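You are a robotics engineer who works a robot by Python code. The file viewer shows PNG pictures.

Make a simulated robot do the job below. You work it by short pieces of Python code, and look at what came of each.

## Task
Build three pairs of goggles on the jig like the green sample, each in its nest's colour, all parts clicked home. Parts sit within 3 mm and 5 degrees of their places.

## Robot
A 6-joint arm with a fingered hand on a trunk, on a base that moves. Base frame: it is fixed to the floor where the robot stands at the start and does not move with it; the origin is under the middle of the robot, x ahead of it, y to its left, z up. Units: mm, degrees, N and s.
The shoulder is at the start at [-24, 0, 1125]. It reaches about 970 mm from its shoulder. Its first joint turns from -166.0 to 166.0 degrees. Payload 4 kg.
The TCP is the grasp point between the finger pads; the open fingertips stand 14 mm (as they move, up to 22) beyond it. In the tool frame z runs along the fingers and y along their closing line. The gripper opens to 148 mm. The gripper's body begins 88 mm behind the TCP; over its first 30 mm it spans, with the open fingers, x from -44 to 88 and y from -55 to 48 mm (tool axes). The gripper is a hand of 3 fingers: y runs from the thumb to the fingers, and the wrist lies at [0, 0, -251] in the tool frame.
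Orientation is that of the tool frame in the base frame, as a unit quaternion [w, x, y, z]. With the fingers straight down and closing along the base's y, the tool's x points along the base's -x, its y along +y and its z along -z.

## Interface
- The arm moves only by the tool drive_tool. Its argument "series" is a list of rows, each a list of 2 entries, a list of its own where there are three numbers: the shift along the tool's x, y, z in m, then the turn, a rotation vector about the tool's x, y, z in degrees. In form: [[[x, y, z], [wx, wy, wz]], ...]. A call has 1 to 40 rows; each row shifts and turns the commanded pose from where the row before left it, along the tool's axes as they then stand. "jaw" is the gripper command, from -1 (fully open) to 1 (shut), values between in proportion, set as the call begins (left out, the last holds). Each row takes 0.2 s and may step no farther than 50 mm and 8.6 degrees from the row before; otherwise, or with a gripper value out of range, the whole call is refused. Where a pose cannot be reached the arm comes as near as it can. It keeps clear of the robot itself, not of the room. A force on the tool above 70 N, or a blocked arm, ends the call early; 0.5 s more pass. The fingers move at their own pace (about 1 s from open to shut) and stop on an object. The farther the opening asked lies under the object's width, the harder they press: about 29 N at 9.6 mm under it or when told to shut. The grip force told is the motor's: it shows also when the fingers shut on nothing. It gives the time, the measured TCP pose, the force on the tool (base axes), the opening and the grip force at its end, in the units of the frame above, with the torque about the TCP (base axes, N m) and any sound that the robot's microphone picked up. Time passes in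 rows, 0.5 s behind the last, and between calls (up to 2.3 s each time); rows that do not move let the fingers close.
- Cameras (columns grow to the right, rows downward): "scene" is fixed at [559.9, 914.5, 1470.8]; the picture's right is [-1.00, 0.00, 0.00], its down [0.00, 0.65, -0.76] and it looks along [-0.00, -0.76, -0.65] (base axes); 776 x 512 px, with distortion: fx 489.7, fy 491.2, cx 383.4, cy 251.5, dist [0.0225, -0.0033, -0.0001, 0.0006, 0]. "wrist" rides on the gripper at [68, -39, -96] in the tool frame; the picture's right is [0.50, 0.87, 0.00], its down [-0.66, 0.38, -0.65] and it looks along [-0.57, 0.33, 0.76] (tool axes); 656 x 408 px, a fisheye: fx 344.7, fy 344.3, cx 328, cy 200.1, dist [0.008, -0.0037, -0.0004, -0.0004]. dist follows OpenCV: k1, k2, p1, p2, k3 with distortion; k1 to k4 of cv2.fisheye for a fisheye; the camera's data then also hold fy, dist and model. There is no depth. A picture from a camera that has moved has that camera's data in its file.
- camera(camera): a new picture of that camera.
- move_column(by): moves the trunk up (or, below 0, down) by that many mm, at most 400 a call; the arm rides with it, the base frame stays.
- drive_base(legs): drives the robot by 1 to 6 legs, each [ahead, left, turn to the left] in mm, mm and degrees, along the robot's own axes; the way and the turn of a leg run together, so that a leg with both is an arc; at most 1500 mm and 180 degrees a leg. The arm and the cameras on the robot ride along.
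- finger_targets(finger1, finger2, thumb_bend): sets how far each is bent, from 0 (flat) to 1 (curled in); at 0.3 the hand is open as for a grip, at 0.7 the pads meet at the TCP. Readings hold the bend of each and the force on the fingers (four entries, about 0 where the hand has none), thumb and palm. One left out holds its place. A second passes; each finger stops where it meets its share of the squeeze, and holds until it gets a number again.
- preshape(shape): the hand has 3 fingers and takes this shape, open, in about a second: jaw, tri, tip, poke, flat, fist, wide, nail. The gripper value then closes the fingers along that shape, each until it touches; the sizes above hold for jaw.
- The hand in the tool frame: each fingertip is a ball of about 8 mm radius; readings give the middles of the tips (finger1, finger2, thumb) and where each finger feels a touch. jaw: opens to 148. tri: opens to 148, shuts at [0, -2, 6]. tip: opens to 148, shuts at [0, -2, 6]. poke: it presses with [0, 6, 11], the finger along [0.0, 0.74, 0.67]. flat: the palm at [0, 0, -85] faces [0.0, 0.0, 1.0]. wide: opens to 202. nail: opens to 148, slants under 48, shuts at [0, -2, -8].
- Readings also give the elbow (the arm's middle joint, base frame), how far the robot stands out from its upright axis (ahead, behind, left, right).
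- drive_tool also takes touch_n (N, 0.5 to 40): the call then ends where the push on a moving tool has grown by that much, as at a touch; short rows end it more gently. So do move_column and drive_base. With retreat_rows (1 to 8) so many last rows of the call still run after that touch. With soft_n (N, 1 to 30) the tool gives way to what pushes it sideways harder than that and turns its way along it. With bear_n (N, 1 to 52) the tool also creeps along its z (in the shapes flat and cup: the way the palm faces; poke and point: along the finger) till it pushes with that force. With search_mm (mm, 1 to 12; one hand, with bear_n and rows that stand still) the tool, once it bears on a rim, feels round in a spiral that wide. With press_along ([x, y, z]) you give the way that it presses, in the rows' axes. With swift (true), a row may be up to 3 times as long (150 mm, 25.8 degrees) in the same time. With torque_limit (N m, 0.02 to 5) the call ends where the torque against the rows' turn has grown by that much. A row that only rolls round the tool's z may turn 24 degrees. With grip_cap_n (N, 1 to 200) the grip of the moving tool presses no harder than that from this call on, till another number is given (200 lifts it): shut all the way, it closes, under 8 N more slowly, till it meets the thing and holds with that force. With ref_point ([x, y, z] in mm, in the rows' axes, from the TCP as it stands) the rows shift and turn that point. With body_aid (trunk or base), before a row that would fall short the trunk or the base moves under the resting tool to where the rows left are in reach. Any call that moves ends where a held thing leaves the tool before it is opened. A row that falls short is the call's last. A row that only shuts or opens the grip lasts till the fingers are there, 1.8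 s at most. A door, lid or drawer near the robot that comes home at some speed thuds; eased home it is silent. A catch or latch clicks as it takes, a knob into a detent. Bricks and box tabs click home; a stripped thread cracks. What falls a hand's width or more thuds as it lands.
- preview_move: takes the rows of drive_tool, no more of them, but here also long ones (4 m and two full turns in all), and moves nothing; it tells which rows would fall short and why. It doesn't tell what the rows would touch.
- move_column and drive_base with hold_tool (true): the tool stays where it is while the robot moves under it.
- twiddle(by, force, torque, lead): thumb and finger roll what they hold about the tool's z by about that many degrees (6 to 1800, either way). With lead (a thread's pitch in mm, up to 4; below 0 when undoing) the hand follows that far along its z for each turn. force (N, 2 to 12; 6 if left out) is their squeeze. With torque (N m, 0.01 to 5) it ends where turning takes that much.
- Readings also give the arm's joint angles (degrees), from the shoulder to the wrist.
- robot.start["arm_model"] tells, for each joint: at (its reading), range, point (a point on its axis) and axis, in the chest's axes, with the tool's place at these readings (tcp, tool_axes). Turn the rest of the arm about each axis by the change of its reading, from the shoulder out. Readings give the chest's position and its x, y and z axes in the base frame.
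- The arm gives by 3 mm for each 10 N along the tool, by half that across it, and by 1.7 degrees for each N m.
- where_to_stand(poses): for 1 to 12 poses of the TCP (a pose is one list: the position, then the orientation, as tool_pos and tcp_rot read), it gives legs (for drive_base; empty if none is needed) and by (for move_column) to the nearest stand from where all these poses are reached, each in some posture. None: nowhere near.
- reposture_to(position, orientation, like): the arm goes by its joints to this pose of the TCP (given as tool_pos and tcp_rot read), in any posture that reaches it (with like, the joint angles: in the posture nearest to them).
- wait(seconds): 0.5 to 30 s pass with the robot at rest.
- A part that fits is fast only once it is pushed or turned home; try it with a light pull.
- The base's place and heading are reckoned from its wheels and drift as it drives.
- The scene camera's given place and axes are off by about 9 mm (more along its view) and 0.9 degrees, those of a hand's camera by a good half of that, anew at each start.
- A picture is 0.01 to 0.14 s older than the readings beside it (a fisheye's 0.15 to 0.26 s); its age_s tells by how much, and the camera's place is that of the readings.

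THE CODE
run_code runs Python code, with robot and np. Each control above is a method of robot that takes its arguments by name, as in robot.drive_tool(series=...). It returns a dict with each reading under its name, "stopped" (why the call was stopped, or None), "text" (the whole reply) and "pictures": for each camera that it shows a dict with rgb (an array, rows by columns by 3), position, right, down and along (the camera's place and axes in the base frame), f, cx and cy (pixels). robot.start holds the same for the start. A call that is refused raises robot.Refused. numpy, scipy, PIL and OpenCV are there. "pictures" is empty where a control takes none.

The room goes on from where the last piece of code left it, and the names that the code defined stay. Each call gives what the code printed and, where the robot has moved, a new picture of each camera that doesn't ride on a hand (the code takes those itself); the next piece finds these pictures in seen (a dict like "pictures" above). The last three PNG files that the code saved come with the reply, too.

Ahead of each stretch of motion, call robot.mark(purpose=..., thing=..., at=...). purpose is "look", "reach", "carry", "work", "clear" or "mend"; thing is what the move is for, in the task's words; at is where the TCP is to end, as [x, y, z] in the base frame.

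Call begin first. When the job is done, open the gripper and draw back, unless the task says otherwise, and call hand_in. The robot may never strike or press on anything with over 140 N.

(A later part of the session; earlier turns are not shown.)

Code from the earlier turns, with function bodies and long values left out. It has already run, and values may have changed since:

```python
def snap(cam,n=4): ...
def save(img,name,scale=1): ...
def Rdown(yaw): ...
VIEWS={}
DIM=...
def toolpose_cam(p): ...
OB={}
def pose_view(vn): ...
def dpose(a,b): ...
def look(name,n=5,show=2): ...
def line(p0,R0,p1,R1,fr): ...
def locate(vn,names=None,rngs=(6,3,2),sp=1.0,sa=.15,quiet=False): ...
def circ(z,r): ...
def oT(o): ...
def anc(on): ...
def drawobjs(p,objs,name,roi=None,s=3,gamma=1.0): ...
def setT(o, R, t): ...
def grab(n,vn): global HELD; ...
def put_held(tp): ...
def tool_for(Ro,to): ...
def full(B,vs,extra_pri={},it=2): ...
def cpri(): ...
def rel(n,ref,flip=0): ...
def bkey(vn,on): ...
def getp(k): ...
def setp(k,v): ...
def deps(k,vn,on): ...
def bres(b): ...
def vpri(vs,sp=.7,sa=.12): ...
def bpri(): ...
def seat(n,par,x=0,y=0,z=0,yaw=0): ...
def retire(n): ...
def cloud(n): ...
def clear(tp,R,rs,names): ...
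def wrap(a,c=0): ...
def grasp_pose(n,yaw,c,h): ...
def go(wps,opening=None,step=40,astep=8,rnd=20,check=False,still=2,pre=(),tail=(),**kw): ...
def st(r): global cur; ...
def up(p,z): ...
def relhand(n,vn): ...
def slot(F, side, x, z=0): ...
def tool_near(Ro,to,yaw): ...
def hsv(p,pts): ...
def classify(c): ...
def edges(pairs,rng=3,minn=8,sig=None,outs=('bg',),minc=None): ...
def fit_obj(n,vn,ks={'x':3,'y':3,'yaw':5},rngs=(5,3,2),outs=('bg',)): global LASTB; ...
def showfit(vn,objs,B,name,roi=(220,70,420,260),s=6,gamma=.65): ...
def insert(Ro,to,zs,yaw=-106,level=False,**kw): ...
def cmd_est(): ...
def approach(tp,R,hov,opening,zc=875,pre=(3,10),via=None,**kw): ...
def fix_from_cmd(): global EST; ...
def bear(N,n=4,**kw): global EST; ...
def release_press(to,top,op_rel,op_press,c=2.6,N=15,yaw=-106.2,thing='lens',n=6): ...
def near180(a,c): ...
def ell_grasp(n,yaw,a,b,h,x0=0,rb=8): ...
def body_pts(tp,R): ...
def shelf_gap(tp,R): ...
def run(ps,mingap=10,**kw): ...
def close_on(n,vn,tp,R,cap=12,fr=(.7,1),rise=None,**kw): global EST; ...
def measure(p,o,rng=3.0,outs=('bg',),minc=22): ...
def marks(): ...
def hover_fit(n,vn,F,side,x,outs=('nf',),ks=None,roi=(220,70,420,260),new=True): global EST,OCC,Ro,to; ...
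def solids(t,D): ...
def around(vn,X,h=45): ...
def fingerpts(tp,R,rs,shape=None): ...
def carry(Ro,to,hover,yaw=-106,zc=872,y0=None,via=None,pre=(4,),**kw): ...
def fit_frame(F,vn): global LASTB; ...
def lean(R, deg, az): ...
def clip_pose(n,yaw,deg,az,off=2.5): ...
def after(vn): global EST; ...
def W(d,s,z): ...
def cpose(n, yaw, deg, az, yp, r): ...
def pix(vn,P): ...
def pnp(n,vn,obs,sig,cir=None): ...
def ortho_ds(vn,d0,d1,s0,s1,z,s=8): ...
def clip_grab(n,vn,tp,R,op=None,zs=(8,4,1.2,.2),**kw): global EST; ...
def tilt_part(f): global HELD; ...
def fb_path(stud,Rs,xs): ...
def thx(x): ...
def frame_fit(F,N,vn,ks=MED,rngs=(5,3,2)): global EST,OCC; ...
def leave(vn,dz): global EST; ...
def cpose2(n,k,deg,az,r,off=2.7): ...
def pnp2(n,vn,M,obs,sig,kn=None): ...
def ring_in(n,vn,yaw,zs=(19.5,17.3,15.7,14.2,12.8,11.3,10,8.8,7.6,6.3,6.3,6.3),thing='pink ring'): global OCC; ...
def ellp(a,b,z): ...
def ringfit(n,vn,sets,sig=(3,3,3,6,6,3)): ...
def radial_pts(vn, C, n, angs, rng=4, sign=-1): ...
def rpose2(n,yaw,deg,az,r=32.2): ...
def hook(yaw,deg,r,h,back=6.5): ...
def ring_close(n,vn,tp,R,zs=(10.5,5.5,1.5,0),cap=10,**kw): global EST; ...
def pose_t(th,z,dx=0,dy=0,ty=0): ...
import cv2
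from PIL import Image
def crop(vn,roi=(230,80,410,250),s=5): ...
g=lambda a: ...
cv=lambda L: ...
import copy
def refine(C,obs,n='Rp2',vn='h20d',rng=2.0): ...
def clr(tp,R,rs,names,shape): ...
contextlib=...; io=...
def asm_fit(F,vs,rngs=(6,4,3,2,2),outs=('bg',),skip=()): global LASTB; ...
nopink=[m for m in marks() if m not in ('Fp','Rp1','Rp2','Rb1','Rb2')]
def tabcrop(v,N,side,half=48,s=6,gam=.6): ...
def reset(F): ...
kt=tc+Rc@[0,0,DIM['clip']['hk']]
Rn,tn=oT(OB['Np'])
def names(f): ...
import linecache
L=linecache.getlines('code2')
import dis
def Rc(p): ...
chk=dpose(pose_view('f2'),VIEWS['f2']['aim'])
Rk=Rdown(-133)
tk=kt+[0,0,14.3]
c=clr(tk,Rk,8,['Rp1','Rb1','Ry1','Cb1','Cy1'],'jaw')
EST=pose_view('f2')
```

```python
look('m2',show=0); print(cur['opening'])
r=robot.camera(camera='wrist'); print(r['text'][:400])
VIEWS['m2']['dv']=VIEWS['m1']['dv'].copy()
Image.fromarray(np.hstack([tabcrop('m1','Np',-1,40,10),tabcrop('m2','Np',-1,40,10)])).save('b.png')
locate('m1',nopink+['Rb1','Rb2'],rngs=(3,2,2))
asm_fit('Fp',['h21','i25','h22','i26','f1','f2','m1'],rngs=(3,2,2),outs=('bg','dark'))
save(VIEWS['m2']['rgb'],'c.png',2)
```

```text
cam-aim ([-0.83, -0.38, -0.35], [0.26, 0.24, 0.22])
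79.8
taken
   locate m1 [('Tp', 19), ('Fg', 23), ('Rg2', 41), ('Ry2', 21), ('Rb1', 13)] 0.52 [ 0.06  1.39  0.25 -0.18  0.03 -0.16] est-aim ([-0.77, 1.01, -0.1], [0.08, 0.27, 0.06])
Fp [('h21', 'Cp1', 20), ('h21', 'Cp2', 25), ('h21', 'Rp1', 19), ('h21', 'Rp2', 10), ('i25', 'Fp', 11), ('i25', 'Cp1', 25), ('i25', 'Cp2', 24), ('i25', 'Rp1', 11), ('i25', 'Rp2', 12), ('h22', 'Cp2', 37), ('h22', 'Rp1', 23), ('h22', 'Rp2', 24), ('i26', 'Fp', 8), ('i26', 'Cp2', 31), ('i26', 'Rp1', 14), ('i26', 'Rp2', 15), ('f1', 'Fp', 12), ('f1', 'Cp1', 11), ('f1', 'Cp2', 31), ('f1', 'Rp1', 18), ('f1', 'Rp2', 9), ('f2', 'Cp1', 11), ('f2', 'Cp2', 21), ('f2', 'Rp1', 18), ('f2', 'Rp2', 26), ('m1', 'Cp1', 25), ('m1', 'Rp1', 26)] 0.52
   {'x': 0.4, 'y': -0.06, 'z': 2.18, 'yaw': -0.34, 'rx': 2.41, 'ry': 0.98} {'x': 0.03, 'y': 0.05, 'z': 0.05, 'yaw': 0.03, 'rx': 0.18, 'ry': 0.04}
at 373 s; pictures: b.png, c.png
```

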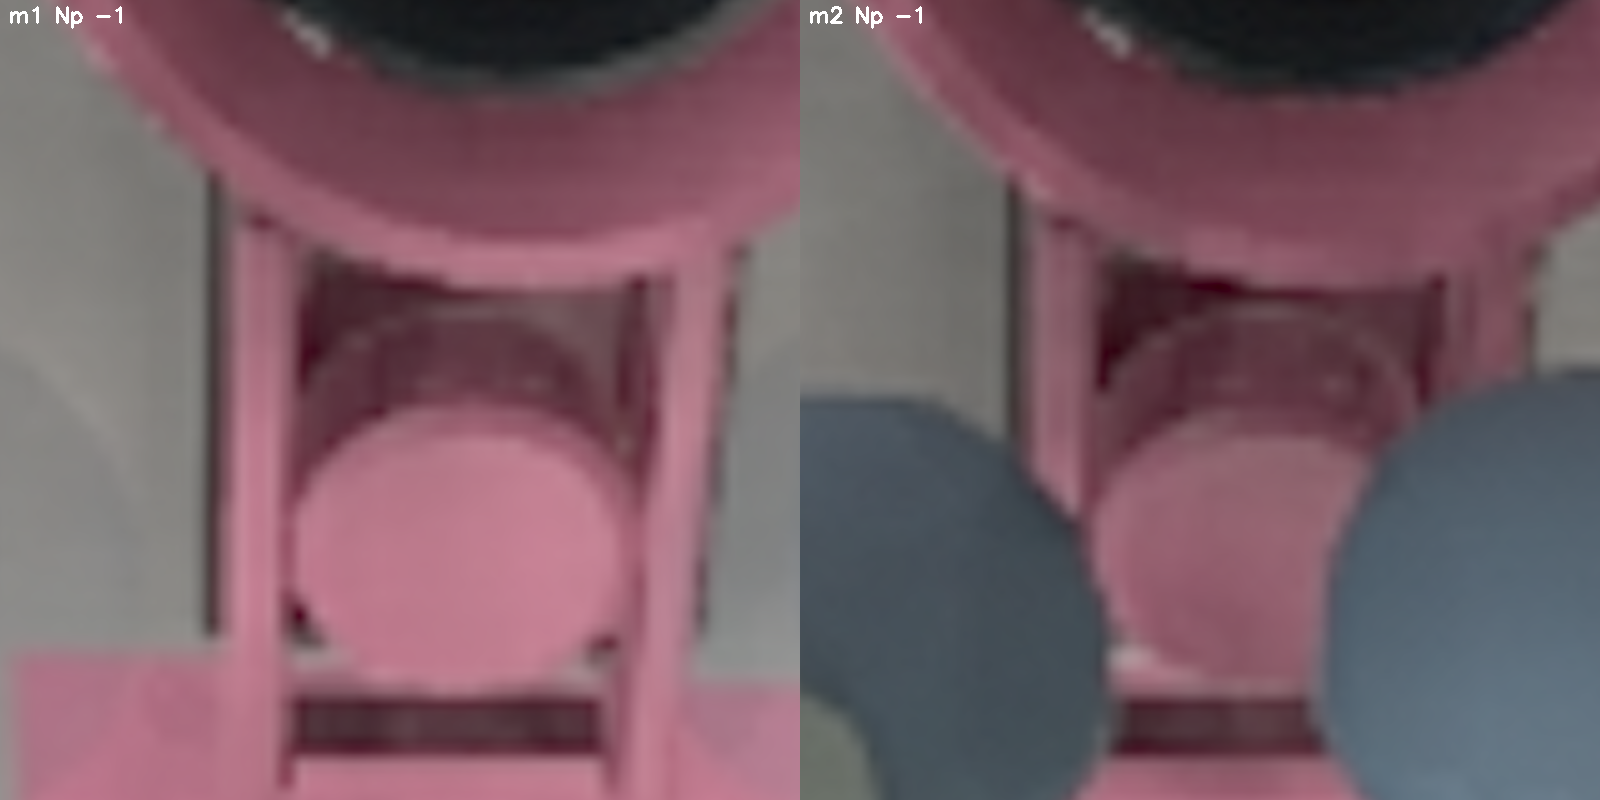

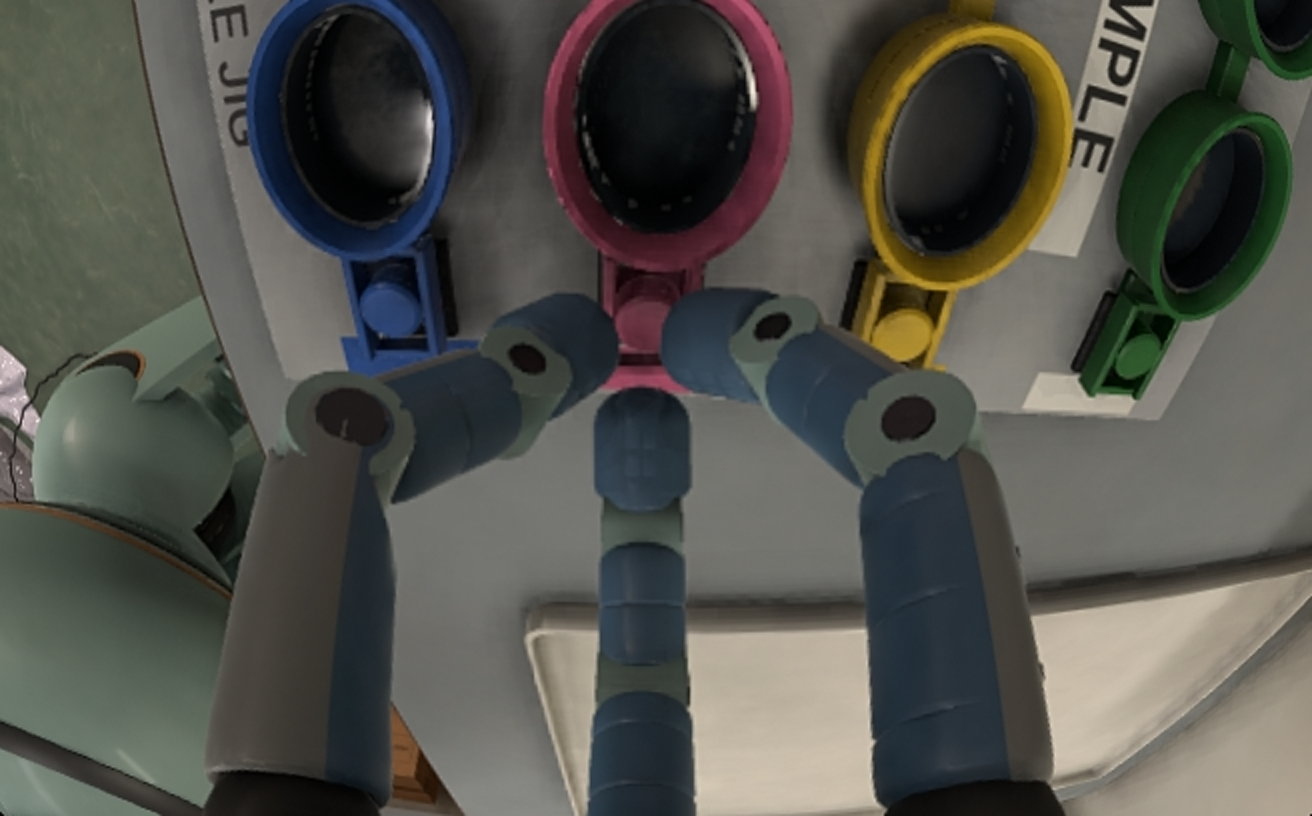

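```python
Rq_,tq_=oT(OB['Cp1']); kt=tq_+Rq_@[0,0,DIM['clip']['hk']]; yv=Rn[:,1].copy(); xv=Rn[:,0].copy()
tk=kt+[0,0,14.3]+yv*1.0-xv*.5
EST=pose_view('m1')
r=run([(tk+[0,0,z],Rk) for z in (7,4.5,2.8,1.4,.2,-1,-2,-3,-4)],touch_n=2.5)
print(cur['finger forces'],cur['touch'],cur['text'][:200])
look('m3',show=2); VIEWS['m3']['dv']=VIEWS['m1']['dv'].copy(); locate('m3',nopink+['Rb1','Rb2'],rngs=(4,3,2))
print(dpose(pose_view('m3'),(tk,Rk)))
showfit('m3',['Rp1','Cp1'],[],'a.png',roi=(230,0,430,220),s=4)
```

```text
time: 374.5 | tool_pos: [574.2, 421.9, 843.8] | wrist_force: [0.5, 0.4, 0.3] | opening: 0.1 | finger_force: 11.8 | fingertips: [[6.5, 4.1, 6.1], [-5.0, 2.8, 5.6], [-0.3, -5.7, 5.2]] | joint angles: [-46.5, 33.1, 0.0, 118.1, -13.5, 23.8, 84.9]
   STOPPED stopped in row 6: the force on the tool changed by as much as was asked; the commanded pose now lies on the row's line, as far along as the tool got
   reading-aim ([-1.06, 0.59, 5.8], [0.24, -0.27, 0.13])
Traceback (most recent call last):
  File "code203", line 5, in <module>
    print(cur['finger forces'],cur['touch'],cur['text'][:200])
                               ~~~^^^^^^^^^
KeyError: 'touch'
at 375 s; pictures: scene
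```

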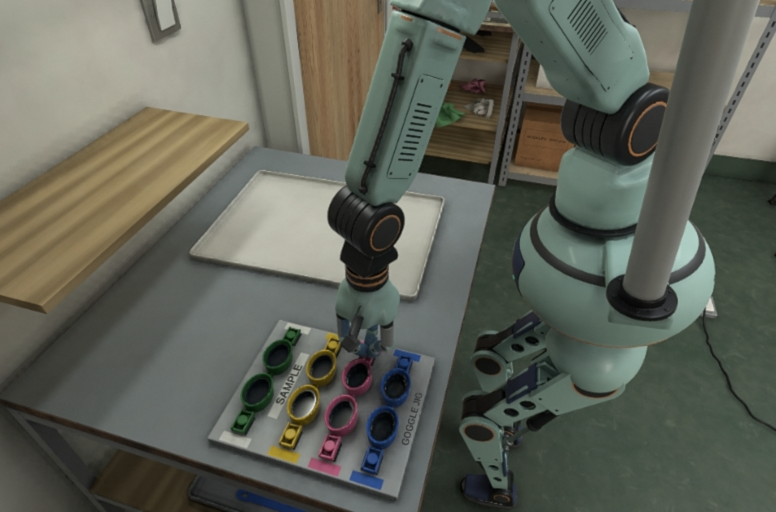

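```python
print(cur['text'])
look('m3',show=2); VIEWS['m3']['dv']=VIEWS['m1']['dv'].copy(); locate('m3',nopink+['Rb1','Rb2'],rngs=(4,3,2))
print(dpose(pose_view('m3'),(tk,Rk)))
showfit('m3',['Rp1','Cp1'],[],'a.png',roi=(230,0,430,220),s=4)
RAISED=copy.deepcopy(OB['Fp']); reset('Fp')
showfit('m3',['Rp1','Cp1'],[],'b.png',roi=(230,0,430,220),s=4)
```

```text
time: 374.5
tool_pos: [574.2, 421.9, 843.8]
tcp_rot: [-0.001, 0.917, 0.4, 0.003]
wrist_force: [0.5, 0.4, 0.3]
wrist_torque: [-0.01, -0.01, 0.0]
opening: 0.1
finger_force: 11.8
shape: jaw
bend: [0.7, 0.7, 0.7]
finger forces: [0.1, 0.0, 0.0, 0.0, 0.0, 0.0]
fingertips: [[6.5, 4.1, 6.1], [-5.0, 2.8, 5.6], [-0.3, -5.7, 5.2]]
joint angles: [-46.5, 33.1, 0.0, 118.1, -13.5, 23.8, 84.9]
elbow: [438.3, 311.5, 1392.1]
joints allow a turn about the tool's z of: [80.0, -250.0]
trunk travel left (down, up): [-275.0, 42.0]
robot x, y, heading: [220.9, 197.7, -16.7]
stands out: [331.0, 278.0, 425.0, 260.0]
chest position: [169.2, 211.8, 1128.5]
chest axes: [[0.95, -0.283, -0.1322], [0.2855, 0.9584, 0.0001], [0.1267, -0.0378, 0.9912]]
stopped in row 6: the force on the tool changed by as much as was asked; the commanded pose now lies on the row's line, as far along as the tool got
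   cam-aim ([0.33, -0.91, 0.49], [-0.01, -0.08, 0.08])
   locate m3 [('Ny', 9), ('Nb', 9), ('Fg', 23), ('Rg2', 26), ('Ry2', 23), ('Rb1', 17)] 0.42 [-0.34  0.52 -1.88  0.12 -0.07 -0.19] est-aim ([-0.01, -0.39, -1.39], [0.11, -0.15, -0.11])
([-1.06, 0.2, 0.4], [0.35, -0.42, 0.02])
at 375 s; pictures: m3.png, a.png, b.png
```

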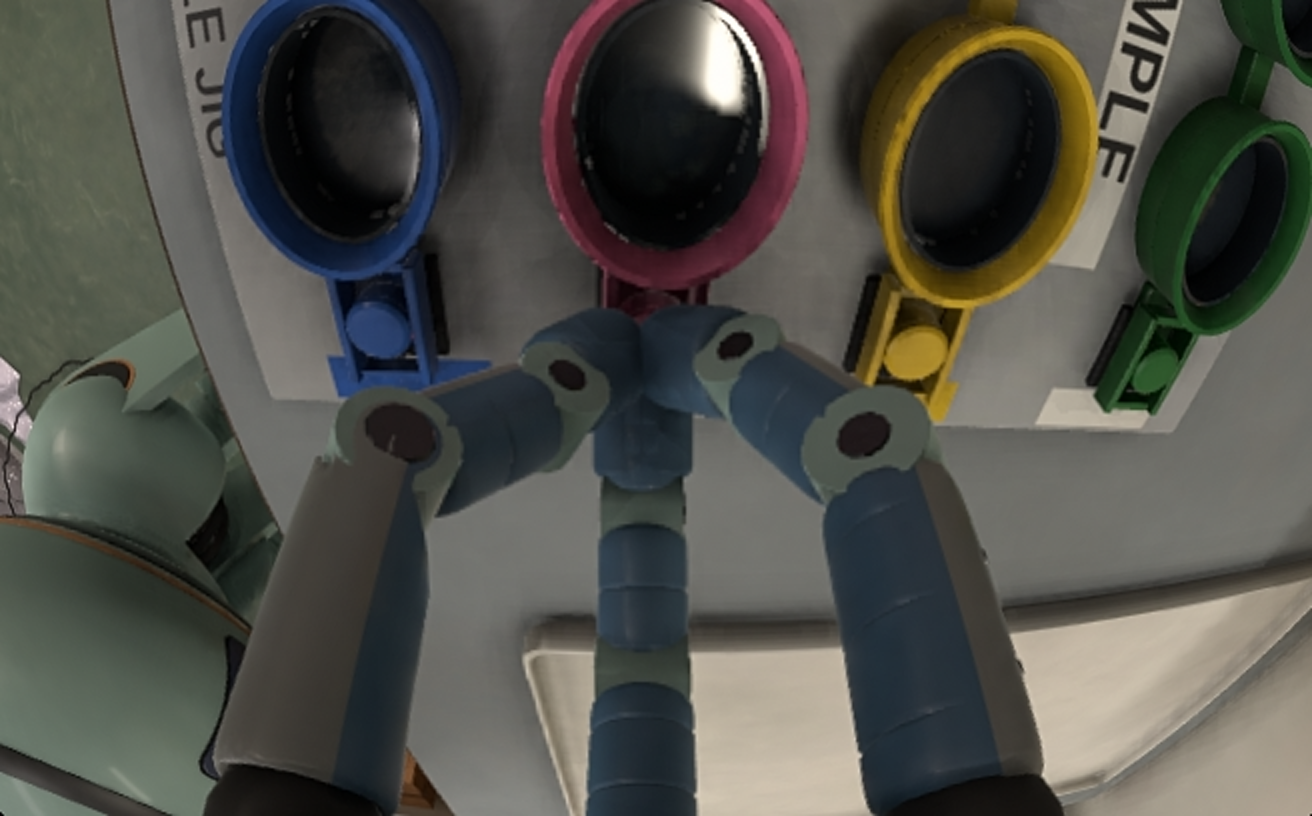

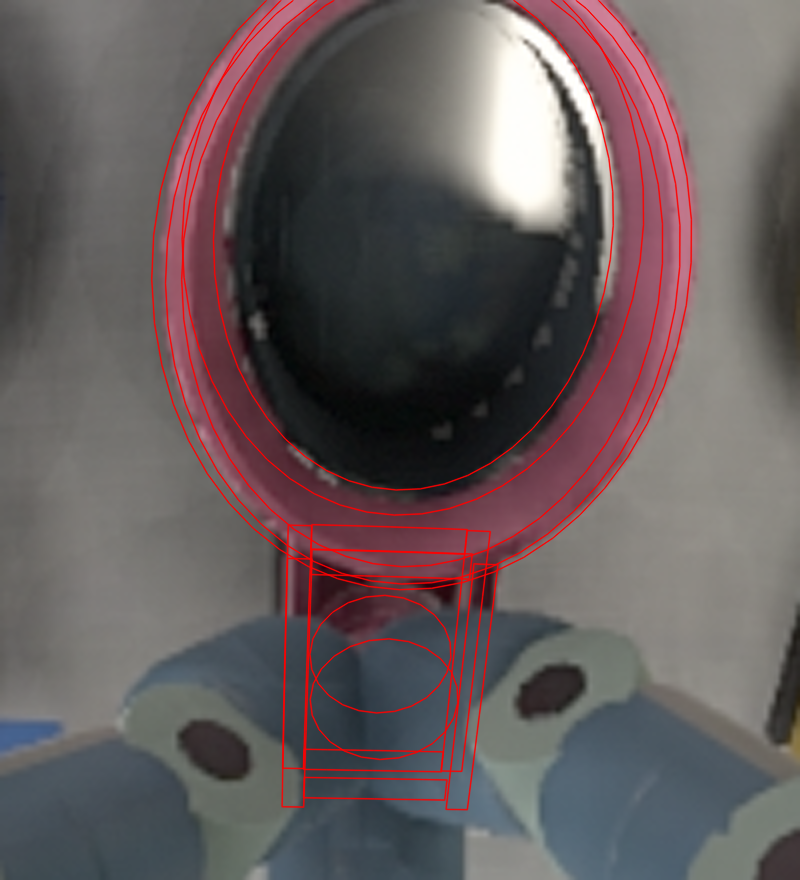

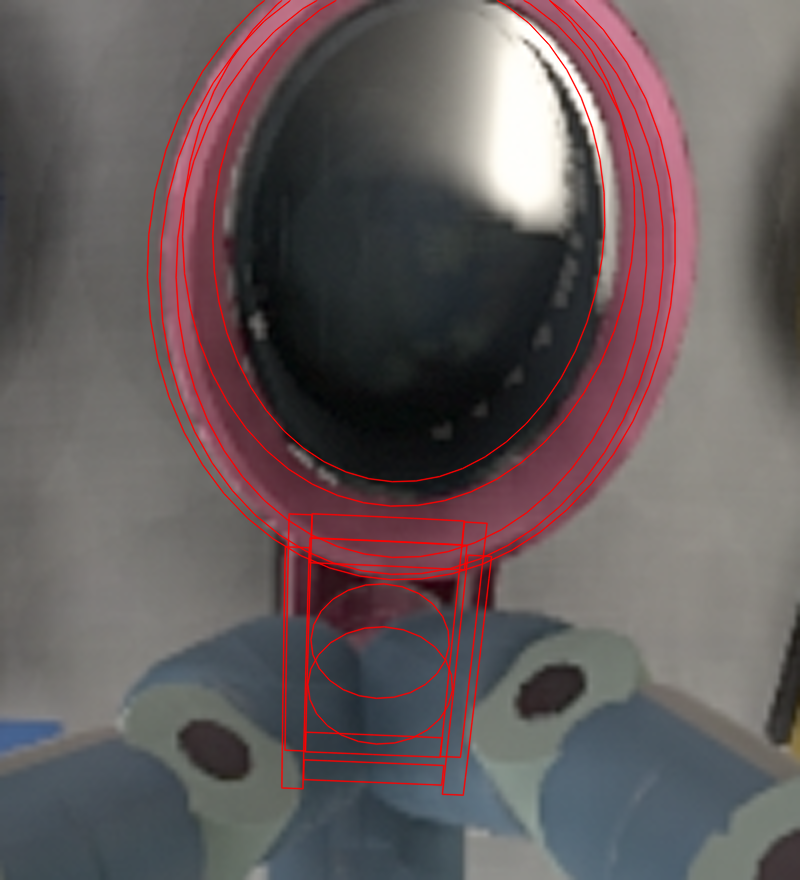

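```python
d=(Rk.T@(-yv*.7)/1000).tolist(); d[2]=0.; Z0=[[0,0,0],[0,0,0]]
r=robot.drive_tool(series=[Z0]*2+[[d,[0,0,0]]]*3+[Z0]*4,bear_n=4); st(r); print(r['finger forces'])
look('m4',show=0); VIEWS['m4']['dv']=VIEWS['m3']['dv'].copy(); locate('m4',nopink+['Rb1','Rb2'],rngs=(5,3,2))
print(dpose(pose_view('m4'),(tk,Rk)))
showfit('m4',['Rp1','Cp1'],[],'a.png',roi=(230,0,430,220),s=4)
```

```text
time: 376.5 | tool_pos: [576.9, 420.8, 840.9] | wrist_force: [-0.4, 0.2, 3.7] | opening: 0.1 | finger_force: 12.5 | fingertips: [[6.5, 4.1, 6.1], [-5.0, 2.8, 5.6], [-0.3, -5.7, 5.2]] | joint angles: [-46.3, 33.7, 0.0, 117.6, -13.5, 23.7, 84.7]
   EXTRA {'mean force': [0.09, -0.65, 3.61]}
[0.1, 0.0, 0.0, 0.0, 0.0, 0.1]
   cam-aim ([3.07, -1.01, -2.35], [0.04, 0.0, -0.02])
   locate m4 [('Ny', 8), ('Nb', 9), ('Fg', 24), ('Rg2', 22), ('Ry2', 22), ('Rb1', 17)] 0.49 [-0.67  0.43 -2.07  0.07 -0.2  -0.1 ] est-aim ([2.4, -0.58, -4.42], [0.1, -0.19, -0.12])
([1.34, 0.01, -2.62], [0.34, -0.46, 0.01])
at 377 s; pictures: scene, a.png
```

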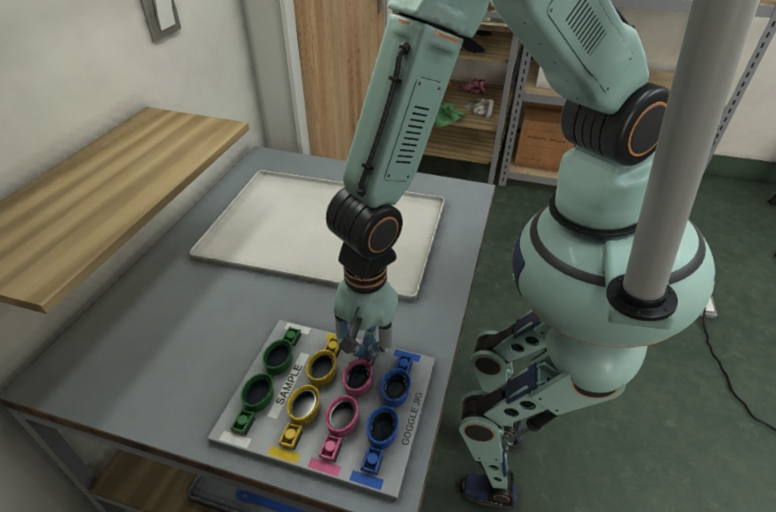

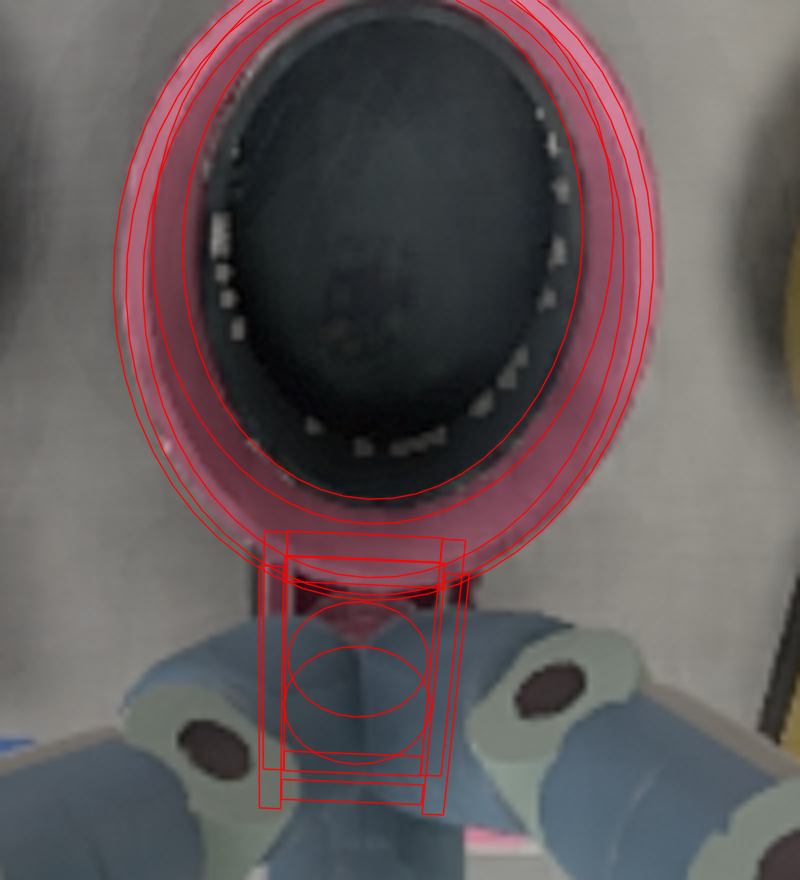

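```python
def ring_meas(n,v,ks={'x':3,'y':3,'z':3,'yaw':1,'rx':.3,'ry':.3},outs=('bg',)):
    bak=copy.deepcopy(OB[n]); ref=oT(OB[n])
    try:
        setT(OB[n],*ref)
        with contextlib.redirect_stdout(io.StringIO()): fit_obj(n,v,ks,rngs=(5,3,2),outs=outs)
        print(v,sum(len(b[2]) for b in LASTB),end=''); rel(n,ref)
    finally:
        OB[n].clear(); OB[n].update(bak)
for v in ('m1','m3','m4'):
    for n in ('Rp1','Rb1','Ry2'): ring_meas(n,v)
save(VIEWS['m4']['rgb'],'c.png',2)
q=snap('scene',8); a=q['rgb'][320:490,270:430]; Image.fromarray(cv2.resize(np.clip(a,0,255).astype(np.uint8),None,fx=6,fy=6,interpolation=cv2.INTER_CUBIC)).save('s.png')
```

```text
m1 30   rel Rp1 [-0.65 -0.94  0.33] [-0.04  0.02  1.43]
m1 22   rel Rb1 [-1.07  1.09 -1.47] [-0.12 -0.03  0.4 ]
m1 43   rel Ry2 [-0.97 -1.37 -1.3 ] [ 0.18 -0.13 -1.73]
m3 29   rel Rp1 [-0.44 -1.31 -0.44] [ 0.07 -0.08 -0.39]
m3 20   rel Rb1 [-0.17  0.49 -0.74] [ 0.06  0.02 -0.45]
m3 43   rel Ry2 [-0.65 -1.14 -1.1 ] [ 0.18 -0.03 -1.24]
m4 25   rel Rp1 [ 0.59 -0.73 -0.59] [ 0.02 -0.06  0.25]
m4 24   rel Rb1 [-0.74  1.35 -1.71] [-0.18 -0.03  0.71]
m4 41   rel Ry2 [-0.73 -1.69 -1.56] [ 0.41  0.06 -1.22]
at 377 s; pictures: c.png, s.png
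```

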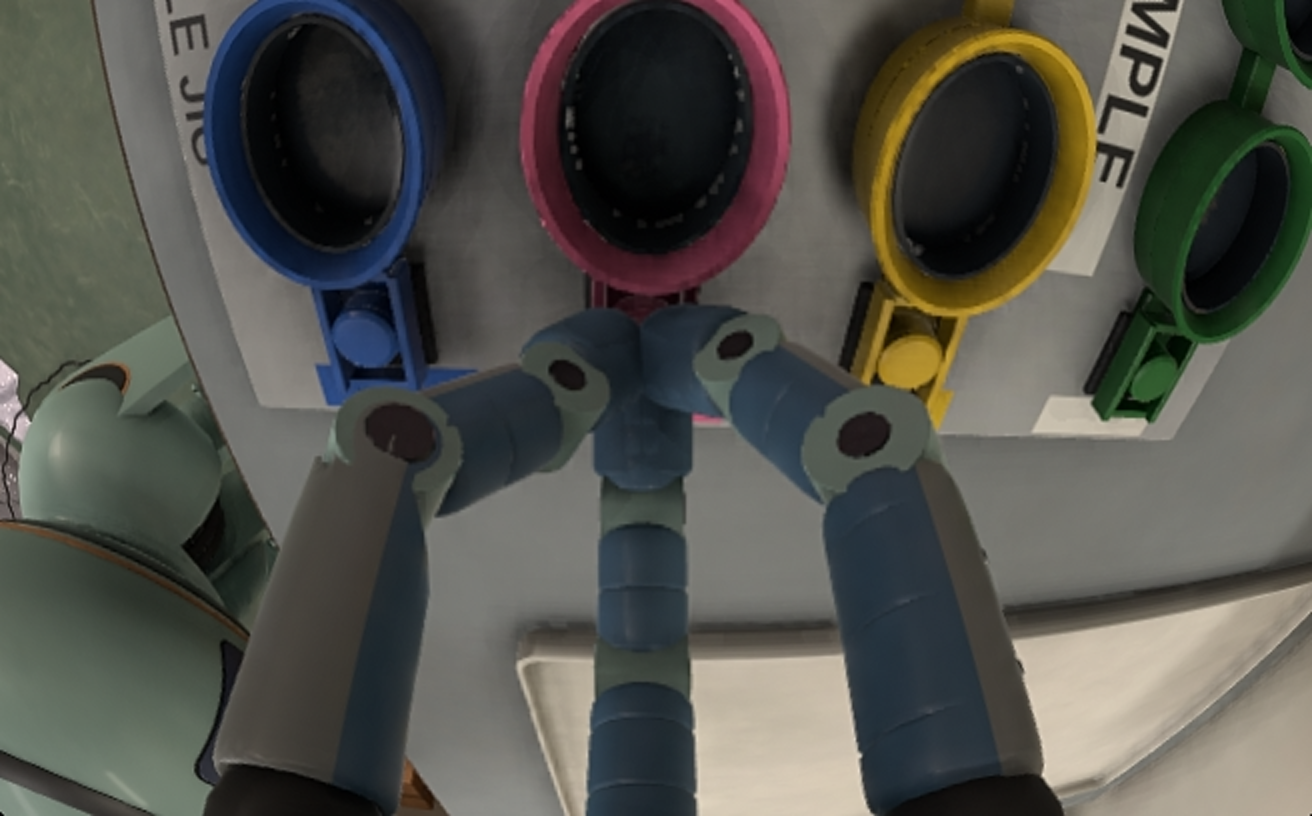

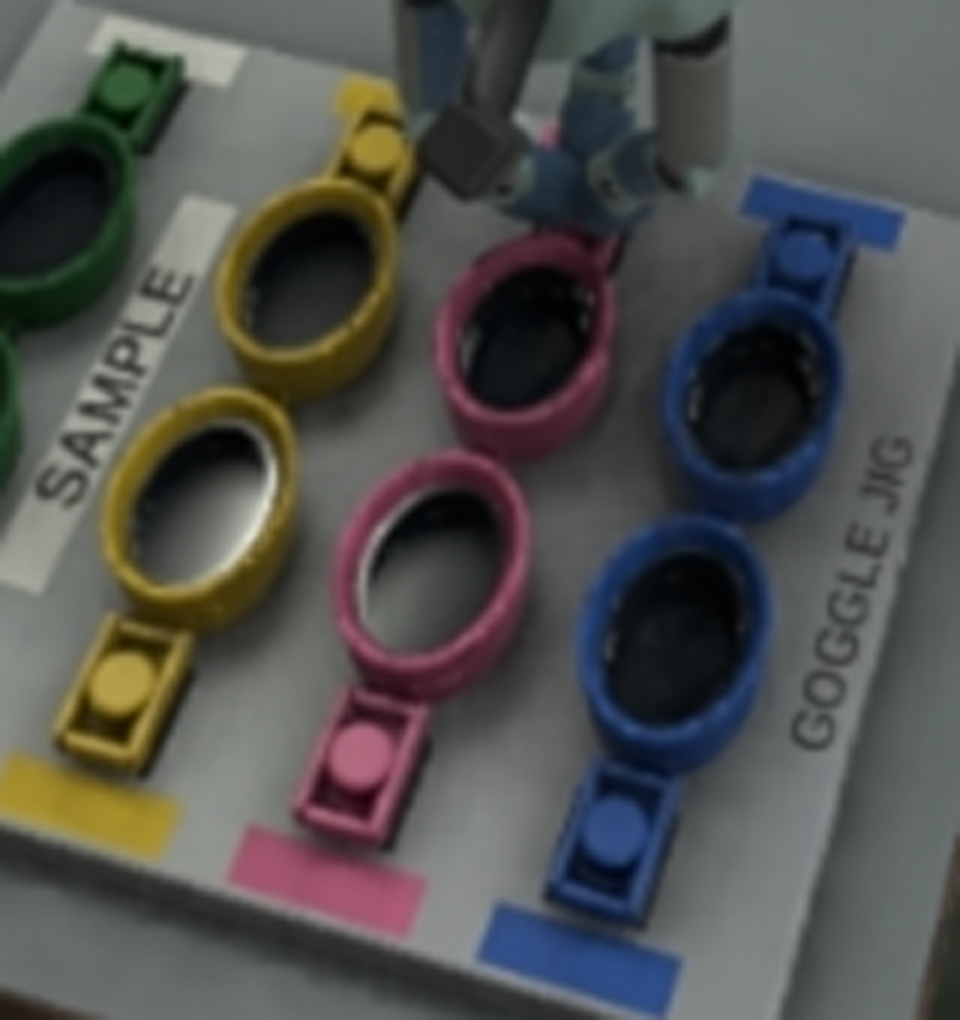

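```python
p,Rv=pose_view('m4'); EST=(p-[0,0,1.1],Rk); p0,R0=EST
fin=W(115,715,985)
robot.mark(purpose='clear',thing='pink goggles',at=list(fin))
run([(p0+yv*.2+[0,0,z],R0) for z in (1.2,4,11,22)])
go([(W(92,650,888),Rdown(-112))],opening=148,grip_cap_n=200,step=22,still=4)
look('f3',show=2); locate('f3',nopink+['Rb1','Rb2'],rngs=(8,5,3,2),sp=2,sa=.2)
showfit('f3',['Rp1','Rp2','Cp1','Cp2','Fp'],[],'a.png',roi=(260,0,540,260),s=5)
reset('Fp'); asm_fit('Fp',['f3'],rngs=(4,3,2,2),outs=('bg','dark'))
```

```text
time: 377.7 | tool_pos: [576.5, 422.8, 860.9] | wrist_force: [-0.3, 0.1, 0.1] | opening: 0.1 | finger_force: 11.7 | fingertips: [[6.5, 4.1, 6.1], [-5.0, 2.8, 5.6], [-0.3, -5.7, 5.2]] | joint angles: [-46.6, 31.0, 0.0, 117.8, -12.3, 26.1, 83.7]
   reading-aim ([0.1, 1.42, 0.62], [0.24, -0.27, 0.13])
time: 379.6 | tool_pos: [560.6, 482.3, 889.1] | wrist_force: [-0.6, 0.4, -0.1] | opening: 147.3 | finger_force: 0.1 | fingertips: [[70.0, 40.8, 6.4], [-70.5, 41.4, 5.4], [-0.3, -81.5, 6.6]] | joint angles: [-54.4, 30.0, 0.0, 113.4, -11.2, 32.6, 69.1]
   EXTRA {'mean force': [0.37, -0.1, 0.39]}
   reading-aim ([-0.7, -0.64, 1.1], [0.19, 0.13, -0.02])
   cam-aim ([0.47, -0.38, 2.06], [0.09, 0.12, -0.07])
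   locate f3 [('Ny', 17), ('Np', 8), ('Ty', 17), ('Tp', 16), ('Tb', 21), ('Fg', 20), ('Rg1', 33), ('Fy', 9), ('Ry1', 12), ('Ry2', 31), ('Rb1', 22), ('Rb2', 15)] 0.49 [-1.02 -0.74 -1.17  0.    0.03 -0.02] est-aim ([-0.55, -1.12, 0.88], [0.09, 0.14, -0.09])
Fp [('f3', 'Cp1', 10), ('f3', 'Rp1', 13), ('f3', 'Rp2', 20)] 0.36
   {'x': 0.68, 'y': -0.74, 'z': 0.35, 'yaw': -0.2, 'rx': -2.54, 'ry': 0.61} {'x': 0.22, 'y': 0.4, 'z': 0.52, 'yaw': 0.2, 'rx': 1.0, 'ry': 0.37}
at 380 s; pictures: scene, f3.png, a.png
```

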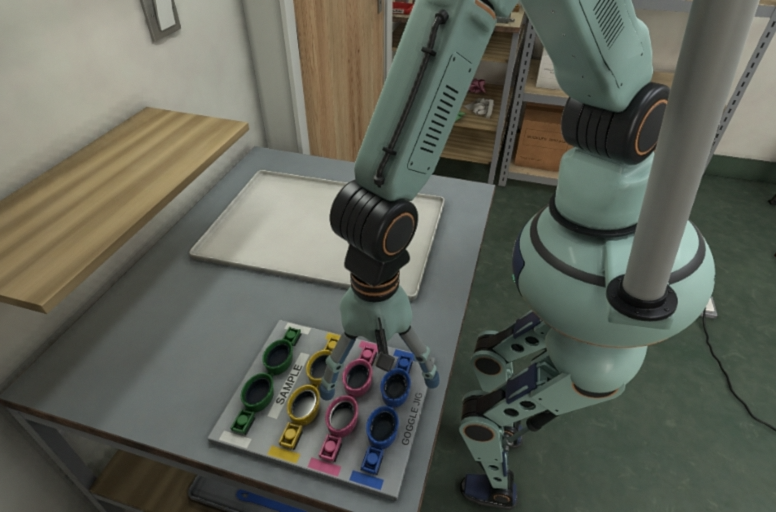

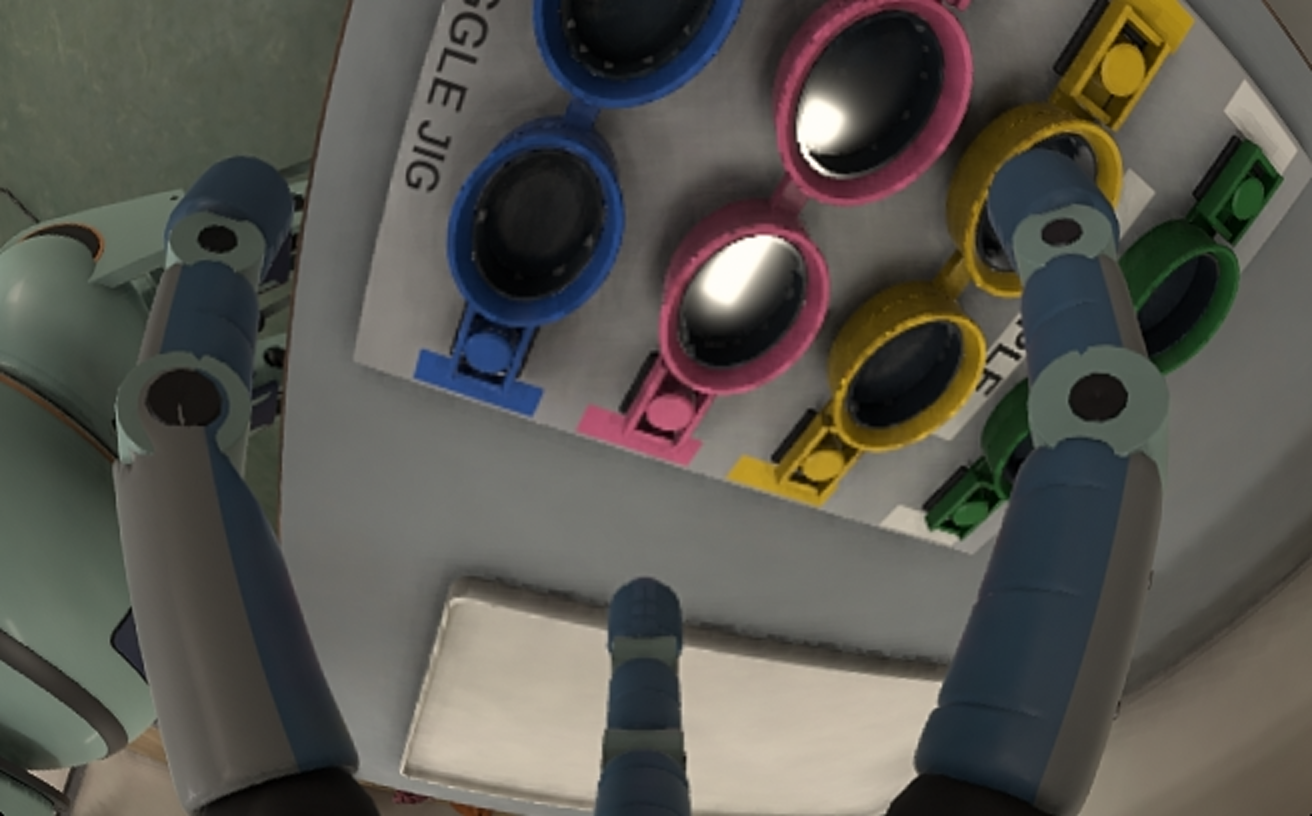

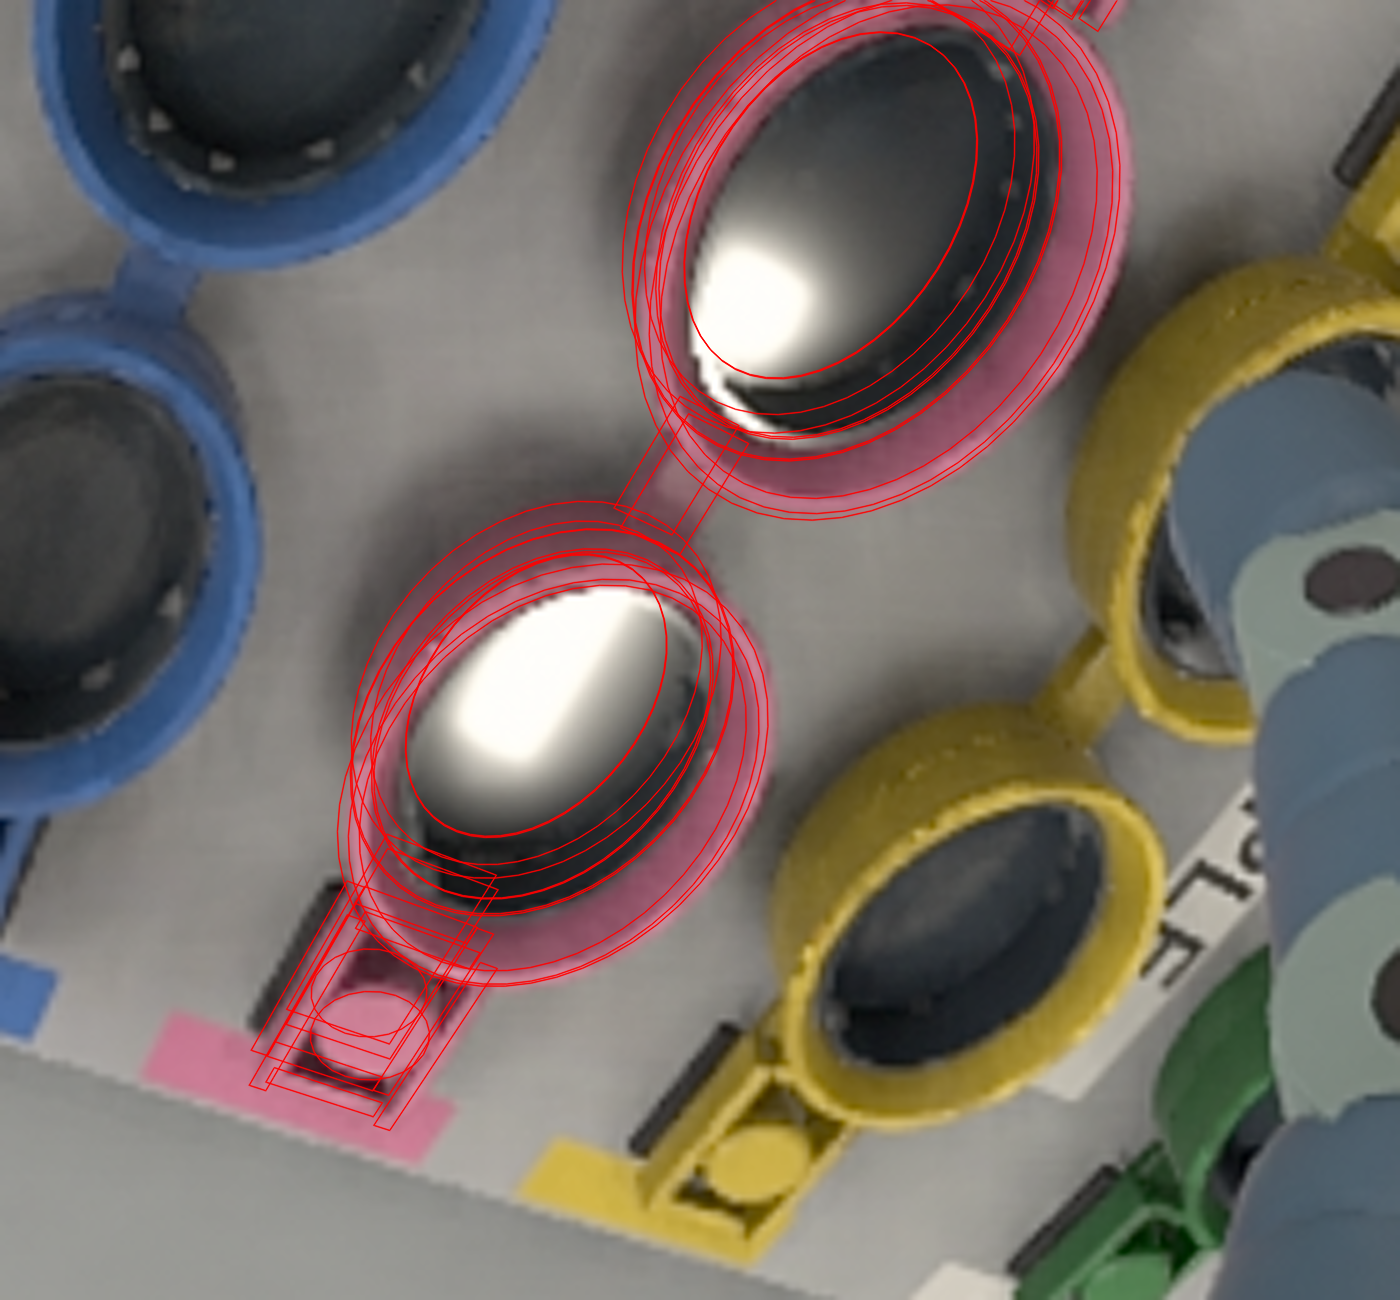

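```python
EST=pose_view('f3')
robot.mark(purpose='clear',thing='goggles',at=list(W(100,745,970)))
go([(W(100,745,970),Rdown(-108))],step=30)
look('f4',n=8,show=2); reset('Fp'); locate('f4',nopink+['Rb1','Rb2'],rngs=(6,4,3,2),sp=2,sa=.2)
for F in ('Fp','Fy','Fb'):
    reset(F); asm_fit(F,['m4','f3','f4'],rngs=(4,3,2,2),outs=('bg','dark')); reset(F)
OB['Fp'].update(x=.4,y=-.5)
showfit('f4',['Rp1','Rp2','Cp1','Cp2','Rb1','Rb2','Cb1','Cb2','Ry1','Ry2','Cy1','Cy2'],[],'a.png',roi=(200,0,520,280),s=5)
```

```text
time: 381.3 | tool_pos: [598.2, 573.1, 970.0] | wrist_force: [0.7, 0.2, 0.0] | opening: 147.3 | finger_force: 0.1 | fingertips: [[70.0, 40.8, 6.4], [-70.5, 41.4, 5.4], [-0.3, -81.5, 6.6]] | joint angles: [-60.7, 32.3, 0.0, 92.4, -8.8, 51.7, 67.5]
   EXTRA {'mean force': [0.19, 0.22, -0.02]}
   reading-aim ([1.88, 1.49, 0.0], [-0.05, -0.32, 0.02])
   cam-aim ([1.47, 2.34, -1.0], [-0.01, -0.31, -0.07])
   locate f4 [('Ny', 9), ('Ty', 37), ('Tp', 36), ('Tb', 23), ('Fg', 23), ('Rg1', 13), ('Rg2', 26), ('Fy', 15), ('Ry1', 23), ('Ry2', 23), ('Rb1', 16), ('Rb2', 13)] 0.44 [ 0.4  -1.98 -0.26 -0.16 -0.08  0.01] est-aim ([1.87, 0.36, -1.26], [-0.16, -0.39, -0.05])
Fp [('m4', 'Rp1', 31), ('f3', 'Cp1', 10), ('f3', 'Rp1', 17), ('f3', 'Rp2', 18), ('f4', 'Cp1', 11), ('f4', 'Cp2', 19), ('f4', 'Rp1', 18), ('f4', 'Rp2', 17)] 0.52
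   {'x': 0.64, 'y': -0.93, 'z': -0.04, 'yaw': 0.05, 'rx': -2.17, 'ry': 0.06} {'x': 0.09, 'y': 0.11, 'z': 0.15, 'yaw': 0.07, 'rx': 0.4, 'ry': 0.18}
Fy [('m4', 'Ry2', 25), ('m4', 'Cy1', 18), ('f3', 'Fy', 17), ('f3', 'Ry1', 13), ('f3', 'Ry2', 29), ('f3', 'Cy1', 17), ('f3', 'Cy2', 30), ('f4', 'Fy', 16), ('f4', 'Ry1', 25), ('f4', 'Ry2', 27), ('f4', 'Cy1', 11), ('f4', 'Cy2', 32)] 0.4
   {'x': 0.19, 'y': -0.17, 'z': 0.52, 'yaw': 0.06, 'rx': -0.42, 'ry': -0.14} {'x': 0.06, 'y': 0.13, 'z': 0.14, 'yaw': 0.07, 'rx': 0.42, 'ry': 0.11}
Fb [('m4', 'Rb1', 17), ('f3', 'Cb1', 14), ('f3', 'Rb1', 25), ('f3', 'Rb2', 18), ('f4', 'Cb1', 10), ('f4', 'Cb2', 25), ('f4', 'Rb1', 16), ('f4', 'Rb2', 23)] 0.51
   {'x': -0.28, 'y': 0.15, 'z': 0.04, 'yaw': -0.06, 'rx': -0.6, 'ry': -0.12} {'x': 0.1, 'y': 0.1, 'z': 0.16, 'yaw': 0.04, 'rx': 0.38, 'ry': 0.18}
at 381 s; pictures: scene, f4.png, a.png
```

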